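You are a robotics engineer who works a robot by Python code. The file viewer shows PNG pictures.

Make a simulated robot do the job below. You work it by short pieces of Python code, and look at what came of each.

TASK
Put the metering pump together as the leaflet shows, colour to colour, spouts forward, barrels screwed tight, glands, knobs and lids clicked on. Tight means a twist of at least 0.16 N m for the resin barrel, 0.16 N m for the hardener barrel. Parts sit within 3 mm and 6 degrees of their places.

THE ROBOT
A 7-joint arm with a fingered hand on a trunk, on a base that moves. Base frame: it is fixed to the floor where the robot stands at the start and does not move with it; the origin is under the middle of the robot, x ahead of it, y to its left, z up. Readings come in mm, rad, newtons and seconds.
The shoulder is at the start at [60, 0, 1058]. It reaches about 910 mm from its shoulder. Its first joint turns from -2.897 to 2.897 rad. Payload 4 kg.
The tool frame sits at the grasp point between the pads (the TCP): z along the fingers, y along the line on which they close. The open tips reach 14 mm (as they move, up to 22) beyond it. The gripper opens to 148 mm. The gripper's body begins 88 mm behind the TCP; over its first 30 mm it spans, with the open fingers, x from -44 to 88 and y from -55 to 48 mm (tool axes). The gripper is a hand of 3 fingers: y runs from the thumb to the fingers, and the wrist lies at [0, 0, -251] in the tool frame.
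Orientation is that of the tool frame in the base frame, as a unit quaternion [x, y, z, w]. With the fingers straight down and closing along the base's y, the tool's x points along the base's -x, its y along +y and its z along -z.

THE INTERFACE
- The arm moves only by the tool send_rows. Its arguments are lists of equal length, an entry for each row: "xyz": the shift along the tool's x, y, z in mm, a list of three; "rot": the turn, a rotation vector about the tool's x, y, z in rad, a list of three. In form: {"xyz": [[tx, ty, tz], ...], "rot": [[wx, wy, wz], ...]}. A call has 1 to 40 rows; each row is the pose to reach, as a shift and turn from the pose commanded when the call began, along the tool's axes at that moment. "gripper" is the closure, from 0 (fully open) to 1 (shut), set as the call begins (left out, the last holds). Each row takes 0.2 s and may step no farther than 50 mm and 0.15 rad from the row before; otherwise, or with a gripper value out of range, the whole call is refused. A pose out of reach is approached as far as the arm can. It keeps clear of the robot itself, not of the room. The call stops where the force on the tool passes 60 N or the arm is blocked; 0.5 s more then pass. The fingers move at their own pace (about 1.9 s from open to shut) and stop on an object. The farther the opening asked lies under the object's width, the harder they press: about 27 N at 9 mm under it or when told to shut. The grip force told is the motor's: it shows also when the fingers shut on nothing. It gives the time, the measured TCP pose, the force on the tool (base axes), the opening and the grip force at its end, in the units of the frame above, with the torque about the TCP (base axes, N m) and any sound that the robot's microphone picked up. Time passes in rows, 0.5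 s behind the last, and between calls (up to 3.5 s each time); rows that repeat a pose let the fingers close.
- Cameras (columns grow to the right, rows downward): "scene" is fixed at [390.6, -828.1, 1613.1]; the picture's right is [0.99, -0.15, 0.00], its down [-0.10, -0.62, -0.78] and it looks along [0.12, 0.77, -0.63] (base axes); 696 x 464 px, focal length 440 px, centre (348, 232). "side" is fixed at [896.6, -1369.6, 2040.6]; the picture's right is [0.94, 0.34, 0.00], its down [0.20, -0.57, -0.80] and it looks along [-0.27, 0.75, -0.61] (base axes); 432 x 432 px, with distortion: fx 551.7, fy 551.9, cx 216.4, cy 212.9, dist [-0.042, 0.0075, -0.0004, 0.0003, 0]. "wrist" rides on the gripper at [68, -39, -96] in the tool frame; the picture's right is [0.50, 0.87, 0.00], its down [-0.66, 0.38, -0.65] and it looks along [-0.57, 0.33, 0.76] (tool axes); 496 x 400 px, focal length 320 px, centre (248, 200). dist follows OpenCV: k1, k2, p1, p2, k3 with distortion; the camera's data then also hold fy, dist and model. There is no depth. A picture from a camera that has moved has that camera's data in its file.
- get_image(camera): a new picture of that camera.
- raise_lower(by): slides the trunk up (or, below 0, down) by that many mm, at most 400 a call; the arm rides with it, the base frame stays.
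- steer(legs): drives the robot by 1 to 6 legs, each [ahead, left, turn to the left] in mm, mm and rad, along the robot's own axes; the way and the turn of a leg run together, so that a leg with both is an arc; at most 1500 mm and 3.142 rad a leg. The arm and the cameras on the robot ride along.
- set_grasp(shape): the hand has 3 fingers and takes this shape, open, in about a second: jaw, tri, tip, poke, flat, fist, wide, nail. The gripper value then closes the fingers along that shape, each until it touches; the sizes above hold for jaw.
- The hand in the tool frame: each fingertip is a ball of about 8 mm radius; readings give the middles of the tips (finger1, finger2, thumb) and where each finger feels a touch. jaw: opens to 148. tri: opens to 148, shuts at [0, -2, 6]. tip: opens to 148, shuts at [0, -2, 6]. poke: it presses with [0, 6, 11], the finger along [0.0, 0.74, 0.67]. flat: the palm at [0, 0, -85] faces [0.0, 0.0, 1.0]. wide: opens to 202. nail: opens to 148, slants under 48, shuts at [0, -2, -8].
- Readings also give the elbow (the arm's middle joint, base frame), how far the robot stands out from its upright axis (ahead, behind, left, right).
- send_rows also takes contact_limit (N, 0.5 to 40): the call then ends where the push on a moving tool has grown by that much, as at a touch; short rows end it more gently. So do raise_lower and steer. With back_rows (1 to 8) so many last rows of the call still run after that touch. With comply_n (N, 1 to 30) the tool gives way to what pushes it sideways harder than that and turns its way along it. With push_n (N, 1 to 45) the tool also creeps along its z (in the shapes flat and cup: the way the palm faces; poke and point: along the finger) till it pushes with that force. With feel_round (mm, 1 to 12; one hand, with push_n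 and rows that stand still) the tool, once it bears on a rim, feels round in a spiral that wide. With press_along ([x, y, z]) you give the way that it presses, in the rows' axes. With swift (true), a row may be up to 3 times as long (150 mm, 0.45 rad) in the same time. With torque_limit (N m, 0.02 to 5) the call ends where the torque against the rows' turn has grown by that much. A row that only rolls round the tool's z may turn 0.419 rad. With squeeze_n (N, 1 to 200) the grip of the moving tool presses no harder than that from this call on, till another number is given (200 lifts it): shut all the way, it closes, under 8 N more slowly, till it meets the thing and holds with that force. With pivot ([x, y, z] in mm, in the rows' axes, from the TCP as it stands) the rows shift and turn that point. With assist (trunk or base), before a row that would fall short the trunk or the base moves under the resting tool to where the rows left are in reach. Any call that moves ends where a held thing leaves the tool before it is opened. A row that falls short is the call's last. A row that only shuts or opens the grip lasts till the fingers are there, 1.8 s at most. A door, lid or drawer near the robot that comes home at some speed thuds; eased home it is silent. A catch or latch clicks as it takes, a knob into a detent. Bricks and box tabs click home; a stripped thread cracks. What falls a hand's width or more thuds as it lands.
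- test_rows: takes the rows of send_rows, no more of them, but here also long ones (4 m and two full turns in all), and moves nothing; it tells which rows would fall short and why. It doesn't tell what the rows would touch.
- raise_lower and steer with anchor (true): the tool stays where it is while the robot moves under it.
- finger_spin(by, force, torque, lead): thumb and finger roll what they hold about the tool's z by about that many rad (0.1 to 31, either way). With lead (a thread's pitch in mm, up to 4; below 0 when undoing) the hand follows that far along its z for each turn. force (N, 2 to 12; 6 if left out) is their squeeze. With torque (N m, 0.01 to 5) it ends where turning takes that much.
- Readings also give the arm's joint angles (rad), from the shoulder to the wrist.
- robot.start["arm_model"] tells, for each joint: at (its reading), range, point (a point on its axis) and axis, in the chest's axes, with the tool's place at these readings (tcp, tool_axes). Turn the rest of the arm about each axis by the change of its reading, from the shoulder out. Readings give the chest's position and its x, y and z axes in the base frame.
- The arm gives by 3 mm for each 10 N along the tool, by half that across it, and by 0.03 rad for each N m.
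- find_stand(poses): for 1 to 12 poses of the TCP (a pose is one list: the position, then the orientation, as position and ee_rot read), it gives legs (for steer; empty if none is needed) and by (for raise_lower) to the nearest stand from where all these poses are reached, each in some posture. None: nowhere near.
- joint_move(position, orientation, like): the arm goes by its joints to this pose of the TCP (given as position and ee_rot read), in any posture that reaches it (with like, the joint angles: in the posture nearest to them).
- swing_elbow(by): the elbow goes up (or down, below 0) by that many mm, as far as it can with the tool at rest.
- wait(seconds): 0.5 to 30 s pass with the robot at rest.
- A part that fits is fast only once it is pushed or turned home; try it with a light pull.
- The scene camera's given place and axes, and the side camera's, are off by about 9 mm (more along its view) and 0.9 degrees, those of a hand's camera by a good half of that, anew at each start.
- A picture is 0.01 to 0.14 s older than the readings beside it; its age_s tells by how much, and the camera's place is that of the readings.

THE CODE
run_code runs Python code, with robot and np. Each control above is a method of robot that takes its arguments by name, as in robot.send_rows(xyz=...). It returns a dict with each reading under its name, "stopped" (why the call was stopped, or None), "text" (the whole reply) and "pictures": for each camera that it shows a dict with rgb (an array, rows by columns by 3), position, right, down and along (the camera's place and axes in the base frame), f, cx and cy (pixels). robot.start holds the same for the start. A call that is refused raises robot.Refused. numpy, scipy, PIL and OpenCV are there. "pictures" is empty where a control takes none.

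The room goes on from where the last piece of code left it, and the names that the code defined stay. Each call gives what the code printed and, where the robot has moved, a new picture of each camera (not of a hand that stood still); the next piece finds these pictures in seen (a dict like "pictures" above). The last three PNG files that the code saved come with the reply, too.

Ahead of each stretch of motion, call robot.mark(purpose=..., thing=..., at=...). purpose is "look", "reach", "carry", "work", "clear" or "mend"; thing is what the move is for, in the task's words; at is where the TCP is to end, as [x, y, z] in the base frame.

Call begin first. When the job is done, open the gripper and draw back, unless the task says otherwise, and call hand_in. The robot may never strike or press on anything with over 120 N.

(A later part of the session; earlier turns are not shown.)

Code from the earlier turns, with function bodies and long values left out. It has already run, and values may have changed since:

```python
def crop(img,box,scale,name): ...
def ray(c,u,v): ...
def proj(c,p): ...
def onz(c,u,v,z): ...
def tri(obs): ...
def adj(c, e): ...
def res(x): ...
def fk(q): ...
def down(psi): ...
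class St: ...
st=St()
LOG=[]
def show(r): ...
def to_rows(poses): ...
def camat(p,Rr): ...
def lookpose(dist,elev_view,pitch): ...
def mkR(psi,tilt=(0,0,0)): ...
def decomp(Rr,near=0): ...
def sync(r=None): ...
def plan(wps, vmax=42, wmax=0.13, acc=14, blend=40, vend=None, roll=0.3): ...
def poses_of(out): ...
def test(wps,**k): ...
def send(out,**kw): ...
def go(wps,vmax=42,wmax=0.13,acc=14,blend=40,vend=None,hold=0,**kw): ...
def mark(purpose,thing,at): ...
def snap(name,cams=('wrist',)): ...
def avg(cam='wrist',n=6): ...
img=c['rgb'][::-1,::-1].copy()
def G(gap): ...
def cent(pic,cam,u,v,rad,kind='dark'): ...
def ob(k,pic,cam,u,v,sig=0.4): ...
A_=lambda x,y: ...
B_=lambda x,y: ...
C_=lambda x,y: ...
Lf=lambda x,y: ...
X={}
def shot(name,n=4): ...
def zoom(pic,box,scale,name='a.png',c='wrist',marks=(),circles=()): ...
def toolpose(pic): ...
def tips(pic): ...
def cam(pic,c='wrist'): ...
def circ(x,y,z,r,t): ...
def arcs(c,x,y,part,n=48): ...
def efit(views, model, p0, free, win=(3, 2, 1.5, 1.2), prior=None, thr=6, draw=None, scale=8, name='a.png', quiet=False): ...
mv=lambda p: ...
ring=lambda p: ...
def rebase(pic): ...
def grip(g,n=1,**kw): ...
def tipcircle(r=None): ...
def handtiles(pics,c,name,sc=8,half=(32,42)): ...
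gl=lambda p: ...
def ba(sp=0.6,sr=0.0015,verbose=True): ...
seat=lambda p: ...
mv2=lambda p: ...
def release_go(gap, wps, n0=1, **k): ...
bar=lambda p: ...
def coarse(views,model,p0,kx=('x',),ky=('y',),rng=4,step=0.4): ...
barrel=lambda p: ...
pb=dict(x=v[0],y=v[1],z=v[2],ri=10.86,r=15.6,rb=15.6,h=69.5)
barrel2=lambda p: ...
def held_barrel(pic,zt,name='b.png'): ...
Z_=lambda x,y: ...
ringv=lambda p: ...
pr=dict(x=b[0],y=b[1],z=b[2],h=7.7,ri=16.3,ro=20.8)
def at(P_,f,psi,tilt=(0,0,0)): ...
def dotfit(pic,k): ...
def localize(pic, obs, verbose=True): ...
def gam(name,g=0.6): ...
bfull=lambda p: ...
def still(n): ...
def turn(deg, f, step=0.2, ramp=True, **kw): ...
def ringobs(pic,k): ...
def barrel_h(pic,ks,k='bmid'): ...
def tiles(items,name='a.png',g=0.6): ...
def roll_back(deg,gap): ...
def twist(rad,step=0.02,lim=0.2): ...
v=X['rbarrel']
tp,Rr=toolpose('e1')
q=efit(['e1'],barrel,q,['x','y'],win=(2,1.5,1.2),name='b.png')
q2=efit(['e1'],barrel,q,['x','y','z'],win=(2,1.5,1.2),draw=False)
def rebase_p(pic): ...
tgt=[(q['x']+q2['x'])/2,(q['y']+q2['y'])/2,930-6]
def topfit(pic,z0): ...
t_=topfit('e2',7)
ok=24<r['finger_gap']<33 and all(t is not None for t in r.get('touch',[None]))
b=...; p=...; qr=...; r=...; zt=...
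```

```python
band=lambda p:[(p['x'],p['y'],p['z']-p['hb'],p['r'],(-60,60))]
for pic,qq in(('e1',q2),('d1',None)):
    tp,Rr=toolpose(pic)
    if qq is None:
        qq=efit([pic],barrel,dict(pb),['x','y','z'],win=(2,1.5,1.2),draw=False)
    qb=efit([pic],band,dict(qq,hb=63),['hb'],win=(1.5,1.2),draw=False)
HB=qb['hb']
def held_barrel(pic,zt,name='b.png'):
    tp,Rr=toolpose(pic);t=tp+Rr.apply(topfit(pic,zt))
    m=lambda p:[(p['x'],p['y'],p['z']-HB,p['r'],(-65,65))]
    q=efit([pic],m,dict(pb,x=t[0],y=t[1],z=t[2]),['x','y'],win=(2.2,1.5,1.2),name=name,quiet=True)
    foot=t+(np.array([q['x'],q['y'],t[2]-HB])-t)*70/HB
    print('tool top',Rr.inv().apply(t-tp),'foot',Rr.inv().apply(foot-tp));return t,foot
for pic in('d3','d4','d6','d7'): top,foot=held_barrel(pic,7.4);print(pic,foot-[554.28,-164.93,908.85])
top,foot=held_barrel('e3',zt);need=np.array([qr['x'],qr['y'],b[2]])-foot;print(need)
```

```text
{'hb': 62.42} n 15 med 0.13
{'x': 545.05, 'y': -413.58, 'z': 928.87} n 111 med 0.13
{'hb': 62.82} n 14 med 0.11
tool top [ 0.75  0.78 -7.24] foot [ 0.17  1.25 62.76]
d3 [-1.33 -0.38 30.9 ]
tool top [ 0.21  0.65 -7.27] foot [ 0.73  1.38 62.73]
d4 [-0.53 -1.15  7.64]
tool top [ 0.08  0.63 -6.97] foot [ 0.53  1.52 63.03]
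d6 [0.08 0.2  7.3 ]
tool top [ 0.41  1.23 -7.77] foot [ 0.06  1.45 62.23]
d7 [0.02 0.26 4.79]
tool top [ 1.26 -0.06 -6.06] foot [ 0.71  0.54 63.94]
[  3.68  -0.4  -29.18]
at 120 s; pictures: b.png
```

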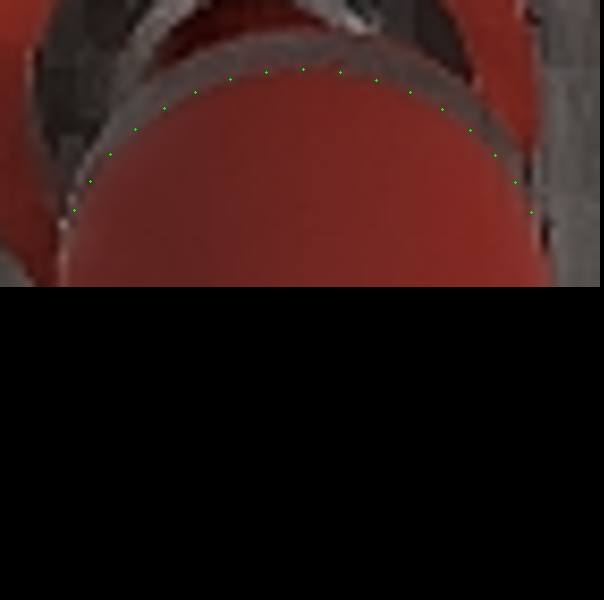

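```python
def rel(ds,**k):
    p=st.p.copy();return go([(p+np.array(d,float),) for d in ds],**k)
r=rel([[need[0],need[1]+.2,-4],[need[0],need[1]+.2,need[2]+11.5]],vmax=8,acc=4,vend=2.5,blend=2)
shot('e4');localize('e4',{k:dotfit('e4',k)[0] for k in('rsq','rbig')})
top,foot=held_barrel('e4',zt)
qr=efit(['e4'],lambda p:ringv(p)[1:],dict(pr,x=b[0],y=b[1],z=b[2]),['x','y'],win=(2,1.2),draw=False)
need=np.array([qr['x'],qr['y'],b[2]])-foot;print(need)
zoom('e4',(205,65,295,140),12,circles=[(qr['x'],qr['y'],b[2]+7.7,16.3),(qr['x'],qr['y'],b[2]+7.7,20.8)]);gam('a.png')
```

```text
t 120.9 stop None pos [567.5, -259.5, 984.3] F [-0.5, 0.0, -0.7] T [0.01, -0.01, 0.01] gap 27.4 ff 14.2
   q [0.812, 0.457, 0.421, 1.611, -0.201, 1.115, -2.845] tips [[19.2, 10.7, 4.7], [-17.2, 9.7, 5.7], [0.8, -20.6, 5.4]]
    {'touch': [[14.0, 8.0, 5.0], [-12.6, 8.2, 6.4], [-1.2, -16.1, 6.2]], "joints allow a turn about the tool's z of": [6.283, -0.698]}
e4 PE [ 0.   -0.27  0.27 -0.15  0.79 -2.5 ] res [-0.02 -0.15  0.02  0.18] tool [ 567.44 -259.21  985.15]
tool top [ 1.29 -0.09 -6.13] foot [ 0.78  0.6  63.87]
{'x': 565.43, 'y': -260.09} n 40 med 0.18
[ -1.21  -0.62 -12.41]
at 121 s; pictures: scene, wrist, side, b.png, a.png
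```

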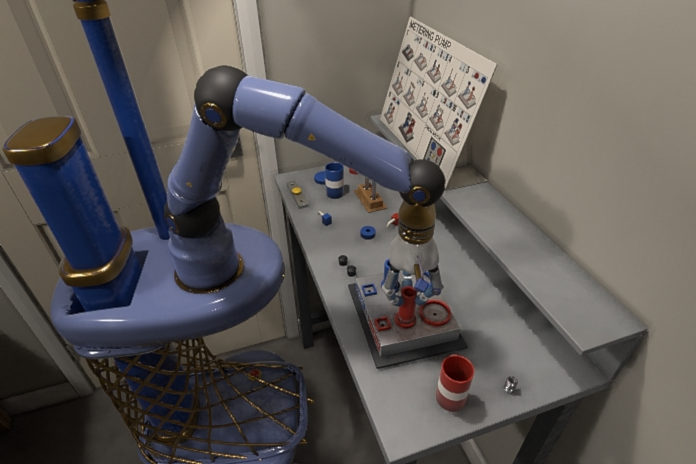

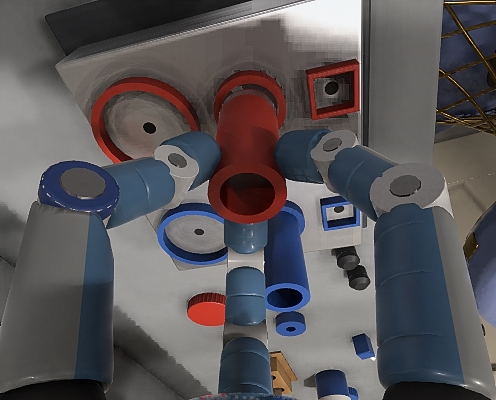

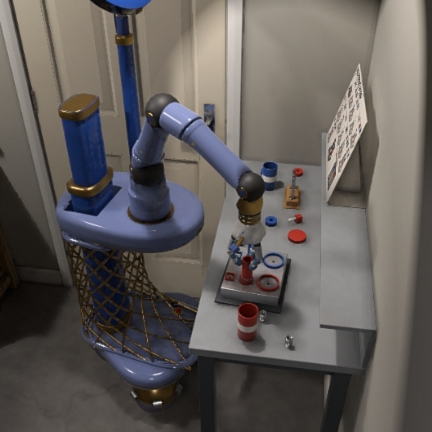

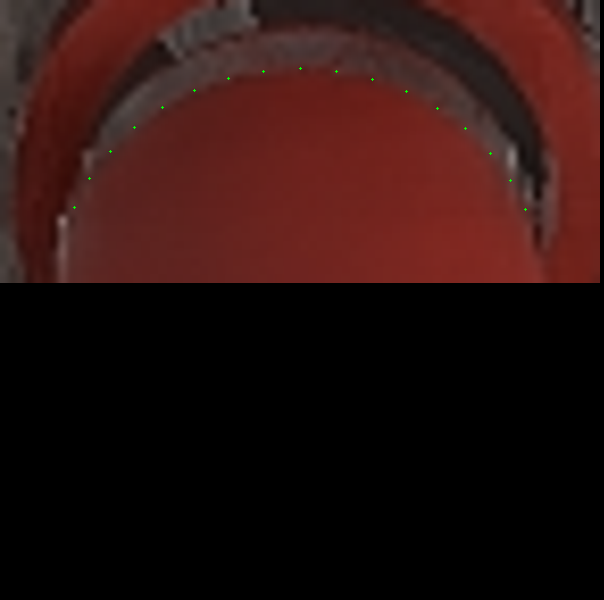

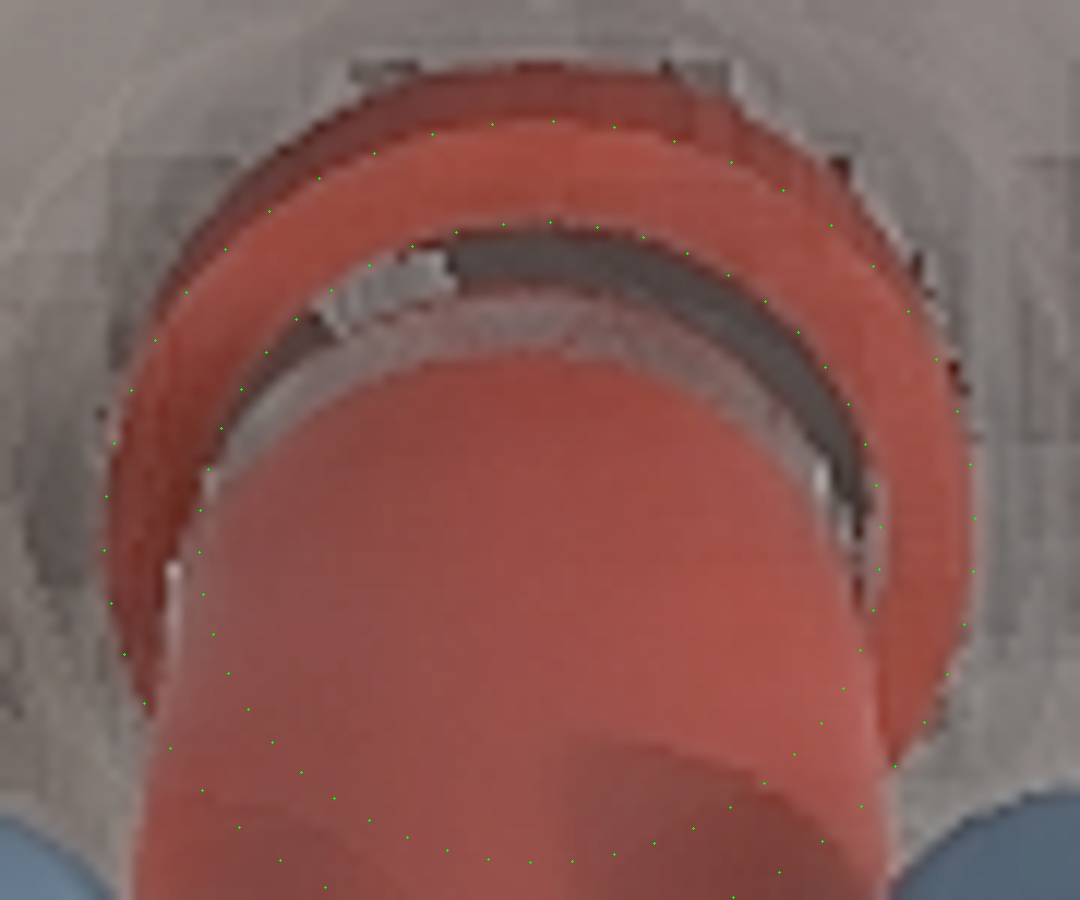

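```python
def keep_sync(r):
    # after a stop in a pure shift: keep the commanded orientation
    st.p=np.array(r['position'],float)
def rel(ds,**k):
    p=st.p.copy();o=(st.psi,st.tilt.copy(),st.R)
    r=go([(p+np.array(d,float),) for d in ds],**k);st.psi,st.tilt,st.R=o;return r
r=rel([[need[0],need[1]+.15,-2],[need[0],need[1]+.15,need[2]+2]],vmax=2.5,acc=2.5,vend=2,blend=1,contact_limit=3)
shot('e5');localize('e5',{k:dotfit('e5',k)[0] for k in('rsq','rbig')})
top,foot=held_barrel('e5',zt)
qr=efit(['e5'],lambda p:ringv(p)[1:],dict(pr,x=b[0],y=b[1],z=b[2]),['x','y'],win=(2,1.2),draw=False)
need=np.array([qr['x'],qr['y'],b[2]])-foot;print(need)
zoom('e5',(205,65,295,140),12,circles=[(qr['x'],qr['y'],b[2]+7.7,16.3),(qr['x'],qr['y'],b[2]+7.7,20.8)]);gam('a.png')
```

```text
t 122.6 stop stopped in row 5: the force on the tool changed by as much as was asked; the commanded pose now lies on the row's line, as far along as the tool got pos [566.2, -260.3, 977.8] F [-0.8, 1.2, -0.4] T [-0.02, -0.02, 0.0] gap 27.5 ff 13.9
   q [0.843, 0.469, 0.461, 1.628, -0.227, 1.096, -2.826] tips [[19.2, 10.7, 4.7], [-17.2, 9.7, 5.7], [0.1, -19.7, 4.2]]
    {'touch': [[13.8, 8.6, 4.2], [-13.5, 8.2, 5.8], [-0.7, -15.7, 5.4]], "joints allow a turn about the tool's z of": [6.283, -0.698], 'stopped in row 5': "the force on the tool changed by as much as was asked; the commanded pose now lies on the row's line, as far along as the tool got"}
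e5 PE [-0.34 -0.83 -0.1   0.6   0.17 -1.94] res [-0.06 -0.12  0.05  0.11] tool [ 566.29 -259.69  977.81]
tool top [ 0.94  0.3  -5.86] foot [ 0.84  0.46 64.14]
{'x': 565.52, 'y': -260.11} n 39 med 0.12
[-0.05  0.02 -4.8 ]
at 123 s; pictures: scene, wrist, side, b.png, a.png
```

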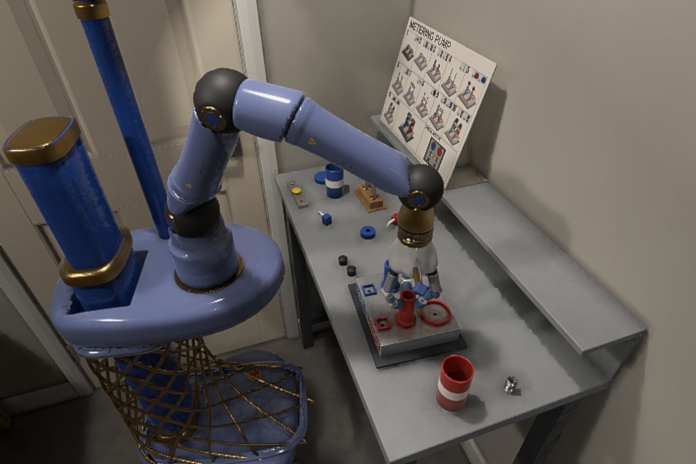

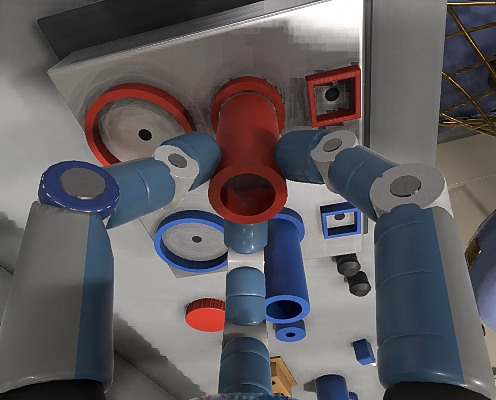

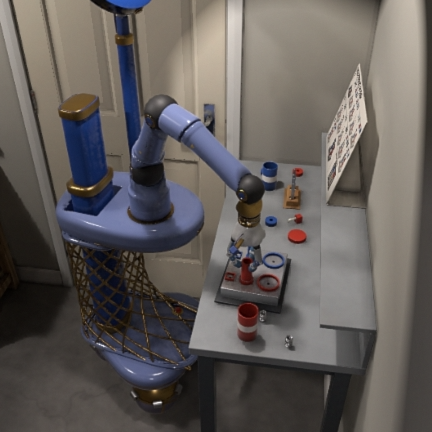

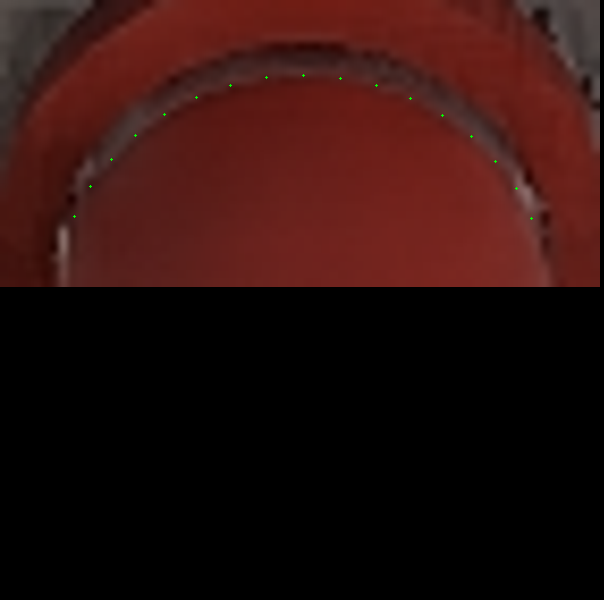

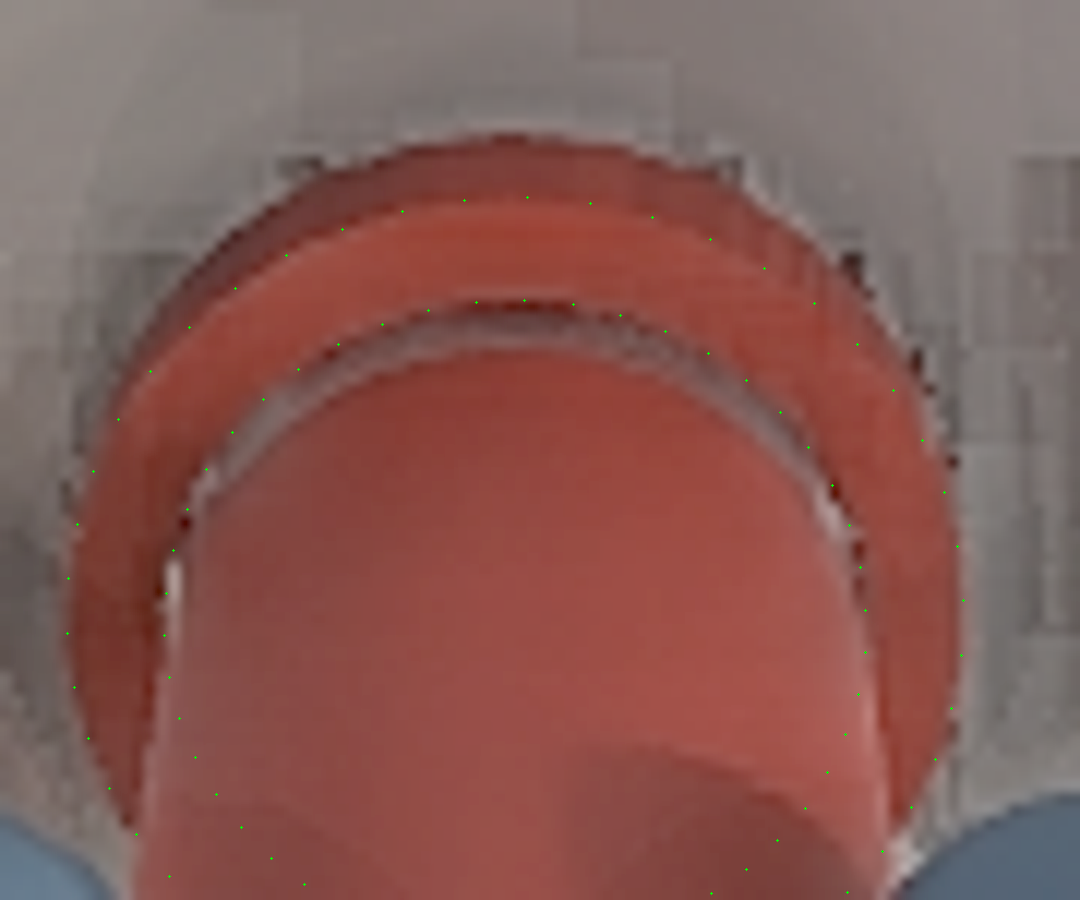

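```python
mark('work','red barrel',[566,-260,972])
def redh(pic,z0):
    global zt
    zt=z0;barrel_h(pic,('rbig',),'rmid');t=topfit(pic,z0);return t,toolpose(pic)[0][2]-t[2]-70-X['rmid'][2]
r=turn(335,(0.9,0.4),step=0.2,push_n=3,torque_limit=0.12)
shot('e6');t,h=redh('e6',6.5)
if not r['stopped'] and 2.5<h<4.2:
    r=roll_back(335,44);r=grip(1.0,squeeze_n=14);sync()
    shot('e7');t,h=redh('e7',8)
    r=turn(335,t[:2],step=0.2,push_n=2,torque_limit=0.12)
    shot('e8');t,h=redh('e8',9)
```

```text
t 129.3 stop None pos [564.3, -260.8, 975.8] F [0.7, -0.1, 2.0] T [-0.01, -0.03, 0.02] gap 28.3 ff 14.1
   q [-0.028, 0.531, -0.728, 1.634, 0.387, 1.126, 2.543] tips [[19.0, 9.5, 4.7], [-17.2, 9.7, 5.7], [0.3, -21.1, 4.9]]
    {'touch': [[13.9, 7.9, 5.5], [-12.8, 7.9, 5.6], [0.9, -15.9, 5.0]], "joints allow a turn about the tool's z of": [0.873, -6.283]}
e6 PE [-0.01 -0.23 -0.05 -0.06 -0.56 -0.26] res [ 0.01 -0.02 -0.09  0.04] tool [ 565.92 -259.27  976.16]
e6 in tool [ 0.88  0.07 -6.18] vs home [ 0.01 -0.39  3.47] by tcp 3.7951638396475573
t 134.2 stop None pos [565.7, -258.6, 973.5] F [-0.1, 0.0, 0.0] T [0.01, 0.01, 0.01] gap 42.0 ff 0.0
   q [0.831, 0.473, 0.443, 1.63, -0.222, 1.091, -2.838] tips [[26.3, 15.3, 6.7], [-26.4, 14.7, 5.2], [-0.3, -29.4, 5.9]]
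    {"joints allow a turn about the tool's z of": [6.283, -0.698]}
t 135.3 stop None pos [566.4, -259.3, 973.8] F [0.7, 0.6, -0.1] T [0.0, -0.02, -0.01] gap 24.1 ff 10.0
   q [0.831, 0.473, 0.443, 1.628, -0.222, 1.091, -2.834] tips [[18.4, 10.9, 5.9], [-18.0, 9.8, 6.4], [0.2, -19.8, 5.5]]
    {'mean force': [-0.07, -0.26, 0.2], 'touch': [[14.2, 7.5, 5.6], [-13.0, 8.1, 6.6], [-1.3, -14.6, 6.4]], "joints allow a turn about the tool's z of": [6.283, -0.698]}
e7 PE [-0.45  0.2   1.15 -0.28 -0.39  0.47] res [ 0.07 -0.08 -0.08  0.08] tool [ 566.3  -259.85  974.28]
e7 in tool [ 0.23  0.83 -7.4 ] vs home [-0.16  0.22  2.81] by tcp 3.417224249815945
t 142.0 stop None pos [565.9, -259.1, 971.4] F [0.4, 0.0, 2.9] T [-0.03, -0.04, 0.01] gap 26.0 ff 14.1
   q [-0.038, 0.546, -0.747, 1.634, 0.407, 1.124, 2.525] tips [[18.1, 9.0, 5.3], [-17.9, 10.4, 4.9], [0.2, -19.8, 5.5]]
    {'touch': [[13.5, 8.1, 5.9], [-13.9, 8.3, 5.6], [0.3, -15.1, 6.4]], "joints allow a turn about the tool's z of": [0.873, -6.283]}
e8 PE [ 0.33 -0.2   0.54  0.2  -0.06  1.26] res [ 0.03 -0.13 -0.03  0.11] tool [ 566.52 -259.74  971.82]
e8 in tool [ 0.23  0.7  -8.88] vs home [ 0.13 -0.09  1.83] by tcp 1.9558650790254433
at 142 s; pictures: scene, wrist, side
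```

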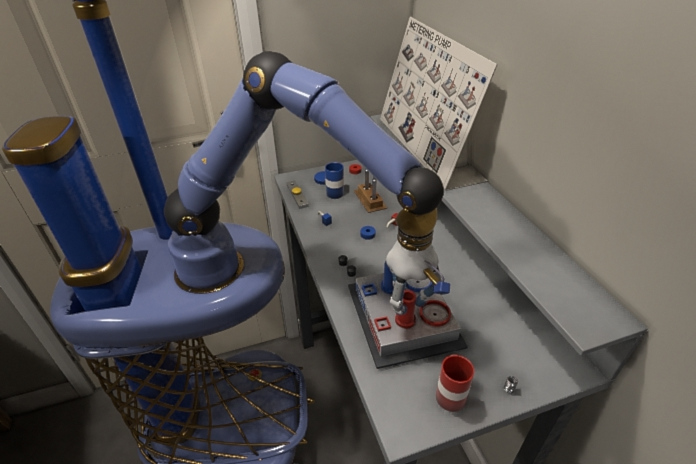

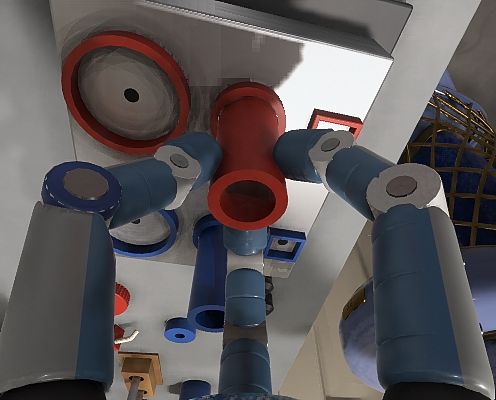

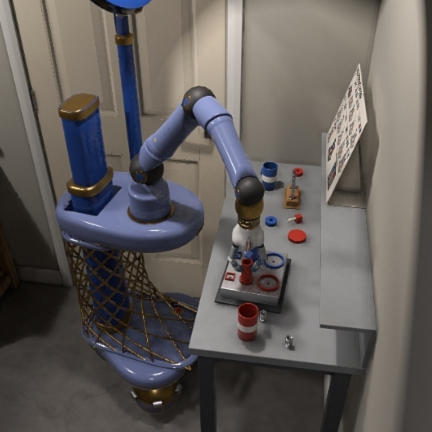

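```python
r=roll_back(335,44);r=grip(1.0,squeeze_n=14);sync()
shot('e9');t,h=redh('e9',10)
r=turn(335,t[:2],step=0.17,push_n=2,torque_limit=0.11)
shot('e10');t,h=redh('e10',11)
if not r['stopped']:
    r=roll_back(335,44);r=grip(1.0,squeeze_n=18);sync();ps0=st.psi
    r=turn(200,(0.2,0.8),step=0.10,torque_limit=0.12)
    print(ps0-st.psi)
```

```text
t 146.9 stop None pos [565.4, -259.7, 971.3] F [1.0, -0.7, -0.1] T [-0.01, -0.01, 0.02] gap 44.1 ff 0.1
   q [0.826, 0.478, 0.436, 1.632, -0.22, 1.086, -2.834] tips [[27.1, 14.6, 6.8], [-25.8, 14.3, 5.9], [0.3, -30.1, 6.3]]
    {"joints allow a turn about the tool's z of": [6.283, -0.698]}
t 148.3 stop None pos [565.3, -259.9, 970.9] F [0.4, -1.5, -0.6] T [-0.01, -0.01, -0.04] gap 26.6 ff 10.4
   q [0.826, 0.478, 0.436, 1.632, -0.22, 1.084, -2.831] tips [[19.0, 11.0, 5.8], [-17.6, 9.5, 6.1], [-0.2, -21.2, 5.5]]
    {'mean force': [0.04, -0.24, 0.02], 'touch': [[14.6, 8.1, 5.4], [-13.2, 8.4, 6.1], [-0.2, -14.5, 4.8]], "joints allow a turn about the tool's z of": [6.283, -0.698]}
e9 PE [ 0.31 -0.46 -0.01  0.6  -0.04  0.9 ] res [ 0.02 -0.12 -0.04  0.1 ] tool [ 566.41 -259.82  970.74]
e9 in tool [  0.58   0.56 -10.08] vs home [ 0.   -0.23  1.95] by tcp 1.8680718463343737
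t 156.0 stop None pos [565.3, -259.5, 968.3] F [0.1, -1.2, 2.1] T [-0.04, 0.04, 0.0] gap 27.6 ff 13.7
   q [-0.047, 0.553, -0.761, 1.642, 0.422, 1.117, 2.513] tips [[19.0, 11.0, 5.8], [-18.4, 9.8, 5.1], [-0.1, -20.2, 5.0]]
    {'touch': [[14.2, 8.3, 5.9], [-13.4, 8.1, 5.2], [-0.4, -15.5, 4.9]], "joints allow a turn about the tool's z of": [0.873, -6.283]}
e10 PE [ 0.78  0.41  0.49 -0.52  0.69 -0.09] res [ 0.02  0.01 -0.02  0.  ] tool [ 566.45 -259.37  968.51]
e10 in tool [  0.32   0.63 -10.69] vs home [0.09 0.16 0.34] by tcp 0.6449166655343106
t 160.9 stop None pos [565.3, -258.6, 966.7] F [0.4, -0.5, -0.3] T [-0.02, -0.02, -0.02] gap 44.6 ff 0.1
   q [0.826, 0.476, 0.435, 1.646, -0.222, 1.068, -2.836] tips [[25.6, 15.3, 6.0], [-26.1, 15.6, 5.3], [0.3, -30.0, 6.3]]
    {"joints allow a turn about the tool's z of": [6.283, -0.698]}
t 162.2 stop None pos [565.7, -260.1, 967.0] F [1.0, -1.1, 0.3] T [-0.06, 0.0, 0.0] gap 25.6 ff 12.5
   q [0.824, 0.478, 0.435, 1.644, -0.22, 1.068, -2.833] tips [[19.2, 11.7, 5.7], [-17.0, 9.6, 5.8], [0.3, -21.4, 5.9]]
    {'mean force': [0.24, -0.53, 0.18], 'touch': [[13.7, 7.7, 6.1], [-13.1, 7.3, 5.6], [0.4, -16.5, 6.2]], "joints allow a turn about the tool's z of": [6.283, -0.698]}
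t 165.9 stop stopped in row 16: the torque grew by the amount asked; the commanded pose is now the measured one pos [565.4, -260.3, 966.4] F [2.2, -2.6, -0.3] T [-0.06, 0.02, 0.07] gap 25.4 ff 17.5
   q [0.62, 0.449, 0.157, 1.648, -0.079, 1.049, -1.592] tips [[17.9, 9.4, 5.8], [-17.1, 11.7, 5.5], [0.8, -19.8, 5.9]]
    {'touch': [[13.0, 7.1, 5.4], [-13.2, 7.0, 5.0], [0.0, -16.4, 6.1]], "joints allow a turn about the tool's z of": [5.411, -2.094], 'stopped in row 16': 'the torque grew by the amount asked; the commanded pose is now the measured one'}
77.4924243651748
at 166 s; pictures: scene, wrist, side
```

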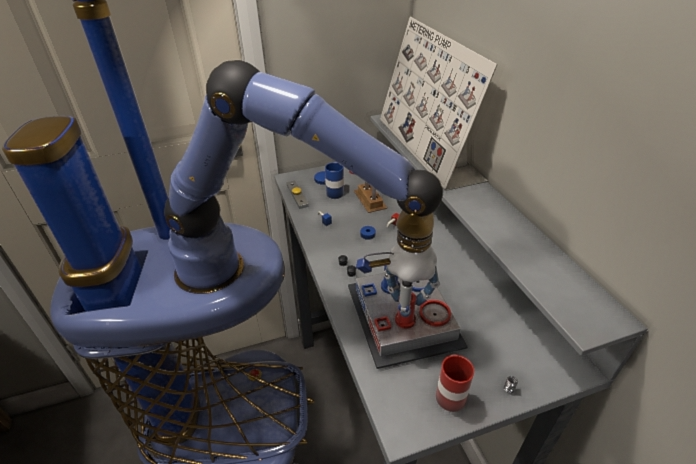

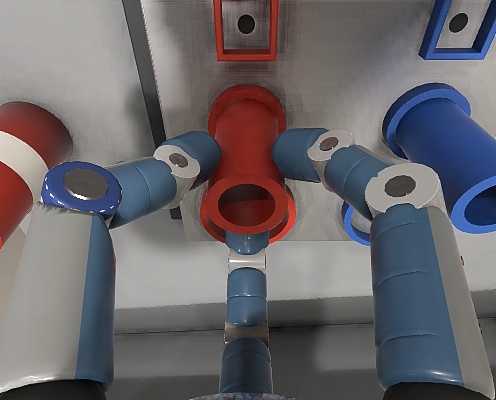

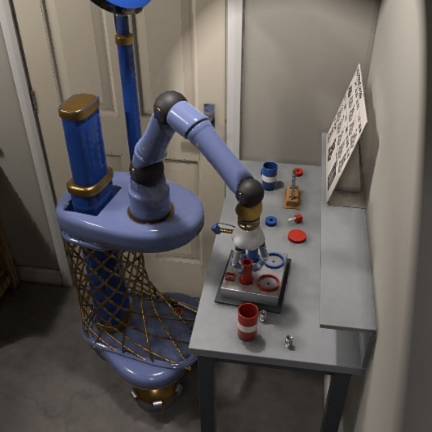

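```python
r=twist(0.12,lim=0.19)
r=robot.wait(seconds=0.5);show(r);st.last=r
shot('e11')
for k in('rod1','rod2'): print(k,X[k])
zoom('a1',(330,0,496,120),9,marks=[X['rod1'],X['rod2']])
zoom('e11',(345,150,400,220),16,'b.png','scene',marks=[X['rod1'],X['rod2']]);gam('b.png',.8)
crop(img,(280,160,360,240),14,'c.png')
```

```text
t 168.1 stop None pos [565.5, -260.4, 966.3] F [-0.6, -2.0, -0.9] T [-0.06, 0.01, 0.24] gap 25.3 ff 17.8
   q [0.602, 0.45, 0.134, 1.642, -0.066, 1.054, -1.484] tips [[17.9, 9.4, 5.8], [-17.3, 10.2, 4.3], [0.8, -19.8, 5.9]]
    {'touch': [[14.2, 6.9, 6.2], [-13.5, 8.5, 4.8], [0.3, -15.6, 6.7]], "joints allow a turn about the tool's z of": [5.236, -2.269]}
   psi -30.490140675520788
t 168.6 stop None pos [565.5, -260.3, 966.3] F [-0.1, -3.3, 0.5] T [-0.03, 0.04, 0.23] gap 25.3 ff 17.8
   q [0.602, 0.45, 0.134, 1.642, -0.066, 1.054, -1.484] tips [[17.9, 9.4, 5.8], [-17.3, 10.2, 4.3], [0.8, -19.8, 5.9]]
    {'mean force': [0.47, -2.69, -0.06], 'touch': [[13.9, 8.1, 6.3], [-13.4, 8.3, 5.2], [0.0, -16.1, 5.6]]}
rod1 [572.3  266.33 968.62]
rod2 [584.17 211.31 968.62]
at 169 s; pictures: scene, wrist, side, a.png, b.png, c.png
```

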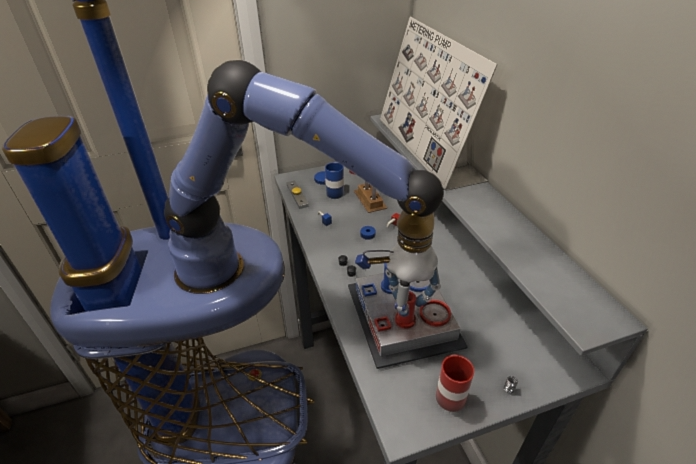

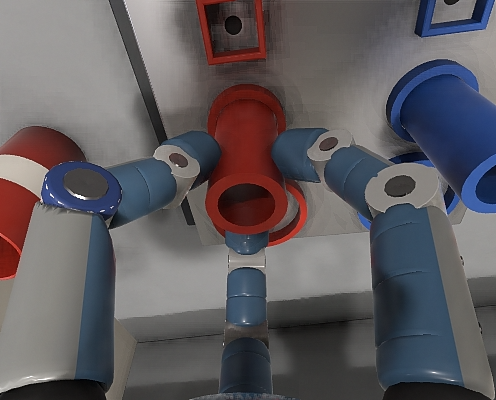

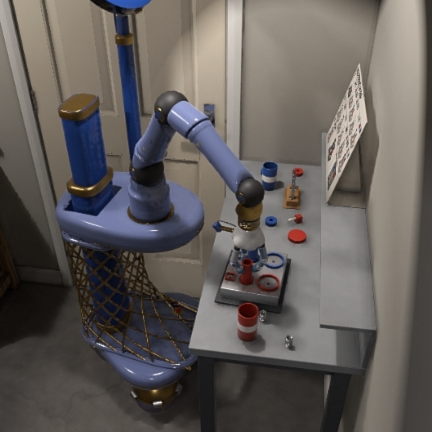

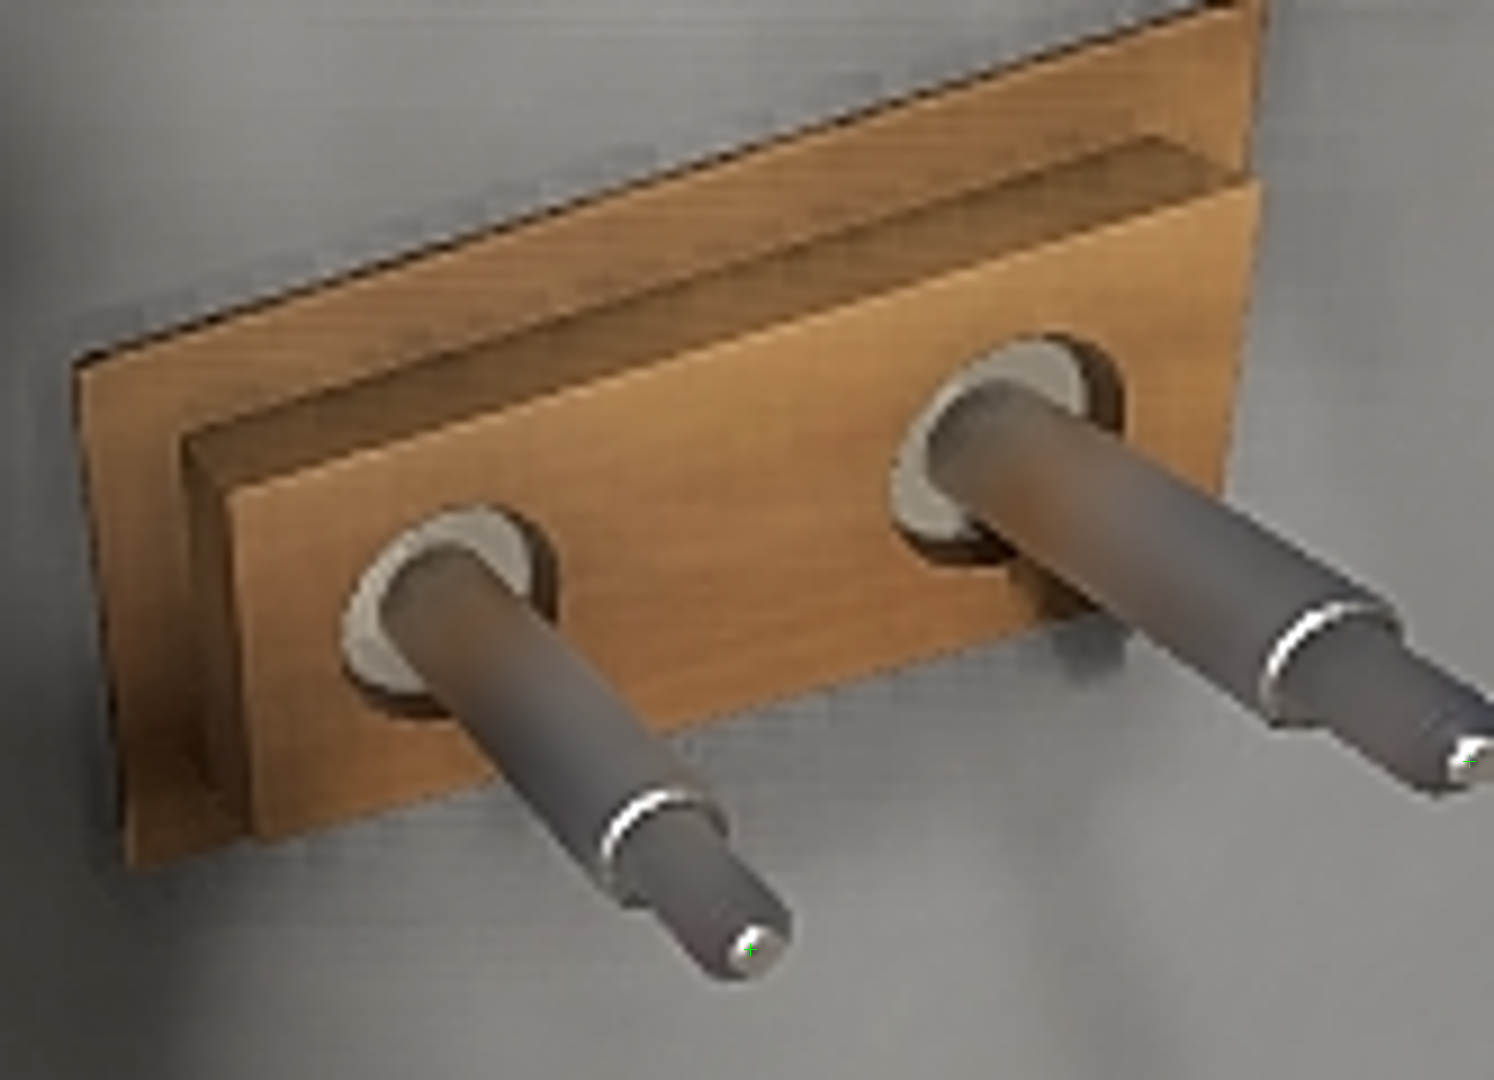

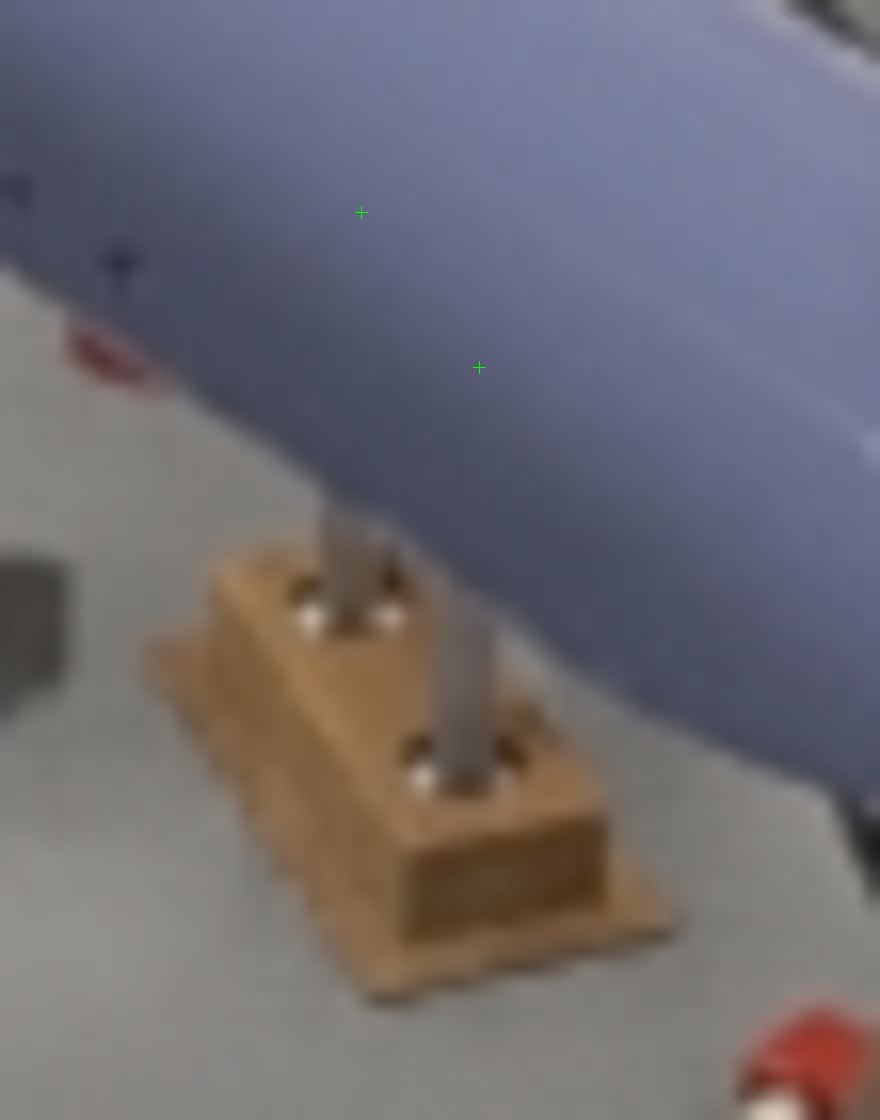

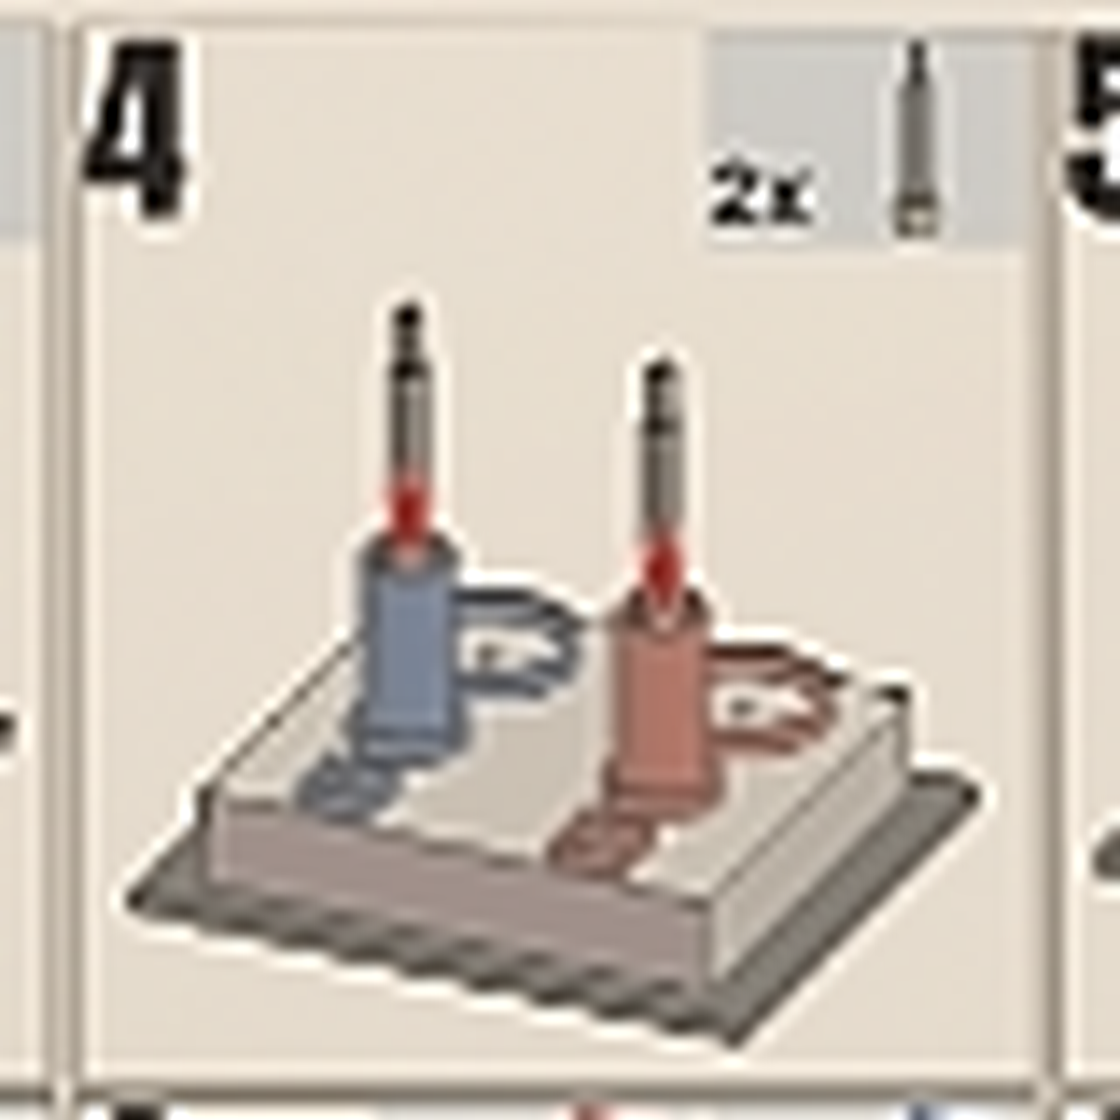

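```python
p=st.p.copy();v=X['rod2']
mark('clear','red barrel',[p[0],p[1],1015])
r=grip(G(44))
mark('reach','plunger',[v[0],v[1],946])
r=go([([p[0],p[1],1030],st.psi+3,(0,0,0)),([v[0],v[1],1030],-2),([v[0],v[1],990],0)],blend=[18,30],vend=5,gripper=G(36))
shot('f1');tp,Rr=toolpose('f1');print(tp,decomp(Rr))
zoom('f1',(170,30,400,200),6.5,marks=[X['rod1'],X['rod2']])
```

```text
t 169.9 stop None pos [566.4, -259.7, 966.9] F [0.4, 1.2, 0.2] T [0.0, -0.02, 0.0] gap 43.4 ff 0.0
   q [0.6, 0.449, 0.134, 1.642, -0.065, 1.054, -1.478] tips [[25.9, 14.7, 6.5], [-25.0, 15.6, 5.8], [0.0, -30.0, 5.8]]
    {'mean force': [0.21, -1.03, -0.29], "joints allow a turn about the tool's z of": [5.236, -2.269]}
t 173.6 stop None pos [587.6, 212.1, 988.0] F [-1.0, 0.3, 0.7] T [0.0, -0.01, 0.01] gap 36.4 ff 0.0
   q [-0.19, 0.536, 0.457, 1.487, -0.255, 1.175, -0.874] tips [[22.6, 12.5, 5.9], [-21.3, 13.9, 6.1], [0.5, -26.4, 5.5]]
    {"joints allow a turn about the tool's z of": [4.712, -2.618]}
[588.22 211.69 988.93] (np.float64(-0.3507095242928156), array([-0.01, -0.  , -0.  ]))
at 174 s; pictures: scene, wrist, side, a.png
```

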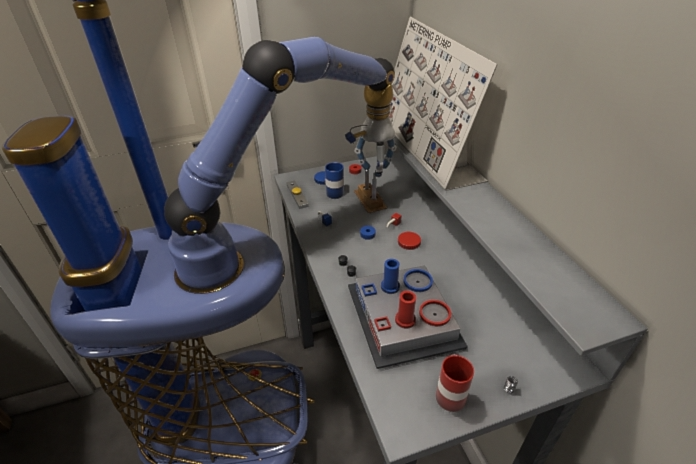

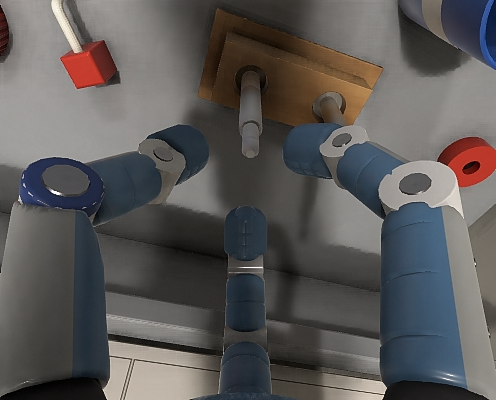

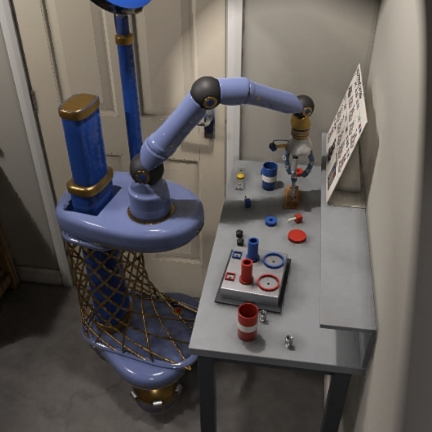

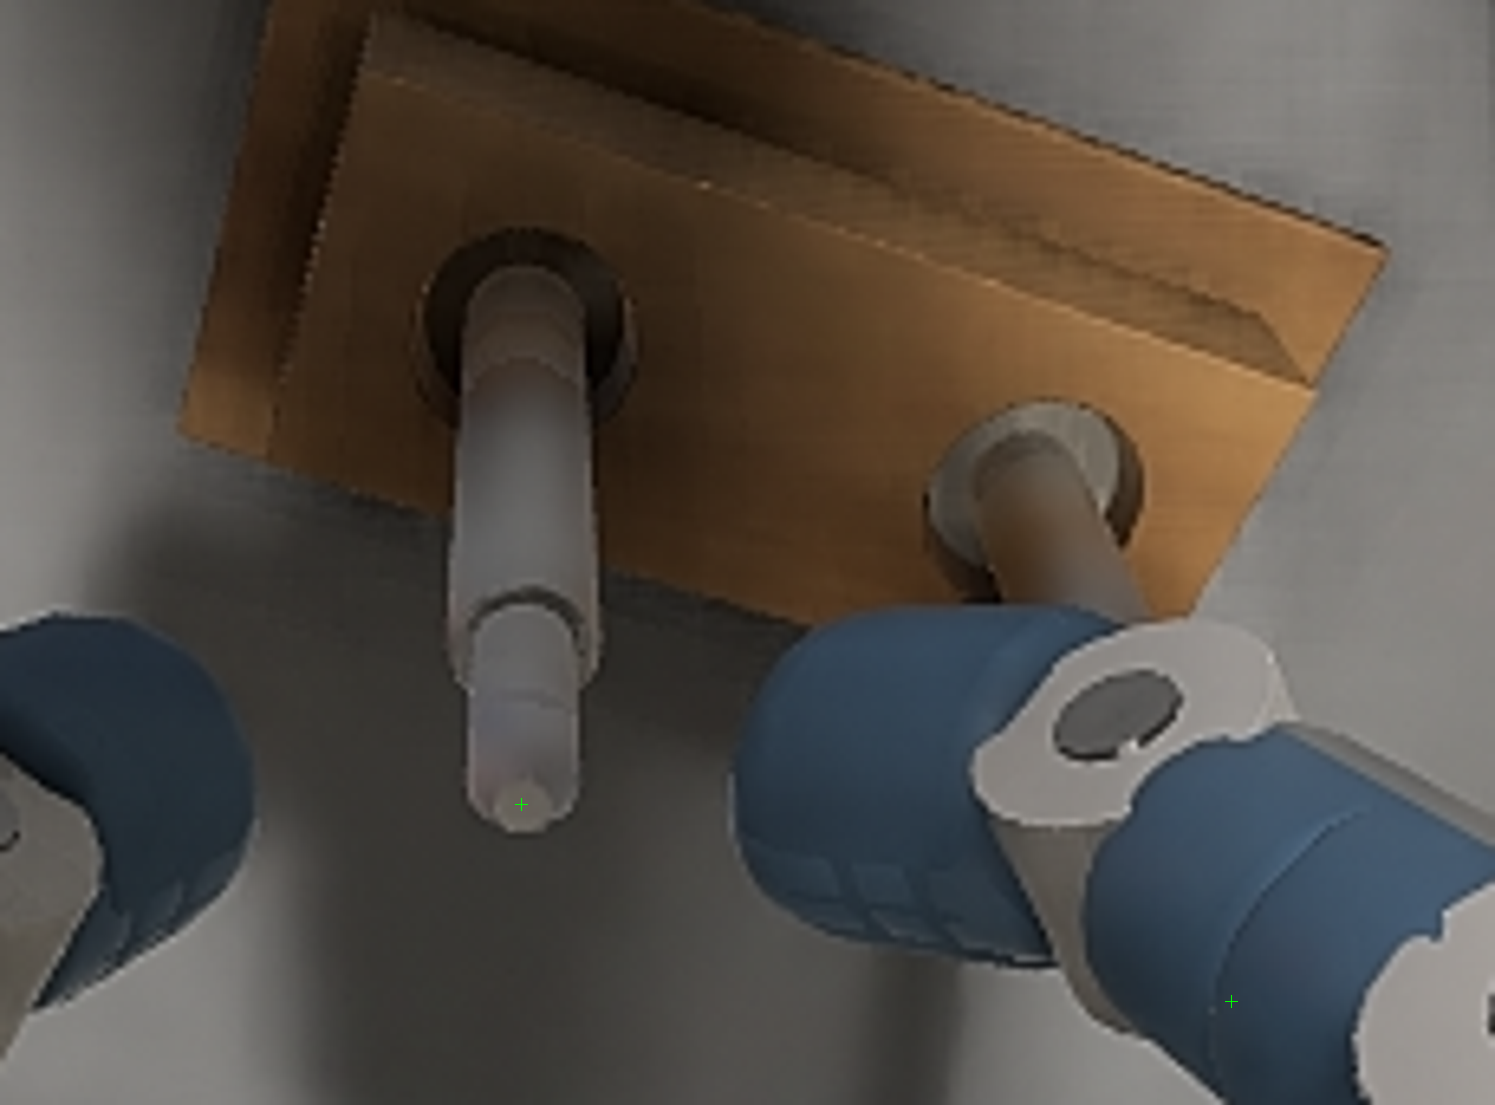

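```python
Zf=lambda x,y:(170+x/6.5,30+y/6.5);Za=lambda x,y:(330+x/9,y/9)
ob('rod2','f1','wrist',*Zf(522,805),0.4);ob('rod2','a1','wrist',*Za(756,950),0.4);ob('rod1','a1','wrist',*Za(1477,762),0.5)
ob('rgland','f1','wrist',*cent('f1','wrist',469,168,9,'dark'),0.5)
ob('rspout','f1','wrist',87.5,69,0.8)
ba(verbose=False)
for k in('rod1','rod2','rgland','bgland','rspout'): print(k,X[k])
x,y,z=X['rod2']
rod=lambda p:[(p['x'],p['y'],p['z'],p['rt'],'all'),(p['x'],p['y'],p['z']-p['ds'],p['r'],(-120,120)),(p['x'],p['y'],p['z']-p['ds'],p['rs'],(-60,60)),(p['x2'],p['y2'],p['z']-p['dh'],p['r'],(-70,70)),(p['x2'],p['y2'],p['z']-p['dh'],p['rh'],(100,140)),(p['x2'],p['y2'],p['z']-p['dh'],p['rh'],(220,260))]
prod=efit(['f1','a1'],rod,dict(x=x,y=y,z=z,rt=2.1,ds=19,r=6,rs=4.1,dh=91,x2=x,y2=y,rh=10.5),['x','y','z','rt','ds','r','rs','dh','x2','y2','rh'],win=(2,1.5,1.2))
```

```text
cost 65.88914833352175 249 [('rspout', 'f1', 'wrist', [-3.5, 1.7]), [[-5.2, 1.9], [-0.9, -2.3], [6.1, 2.9], [-0.1, -2.1]], ('scene', [-0.3, -0.2]), ('scene', [-0.6, -1.1]), ('scene', [0.1, -1.2]), ('side', [-0.2, -0.2]), ('side', [-0.9, -1.1]), 0.0, -0.5, -0.0, 0.1, -0.2, -0.1, 0.7, -0.2]
scene [ -5.38  -1.31   7.01  -1.87 -30.02  -9.3 ] [1.84 2.87 1.83 2.64 1.97 1.63]
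side [ -0.73   0.39  11.55  -4.01 -17.26  -6.83] [3.88 4.64 5.62 2.59 2.33 2.06]
wrist [ 0.2   1.25 -8.71  1.09  4.94 -5.1 ] [0.28 0.46 0.53 1.27 1.27 1.07]
rod1 [572.34 266.85 968.46]
rod2 [584.35 211.64 968.47]
rgland [555.79 405.19 875.02]
bgland [544.76  77.28 875.02]
rspout [629.78 115.63 886.37]
{'x': 584.7, 'y': 211.92, 'z': 968.3, 'rt': 2.17, 'ds': 20.3, 'r': 5.47, 'rs': 5.23, 'dh': 86.82, 'x2': 582.74, 'y2': 210.44, 'rh': 10.24} n 239 med 0.21
at 174 s; pictures: a.png
```

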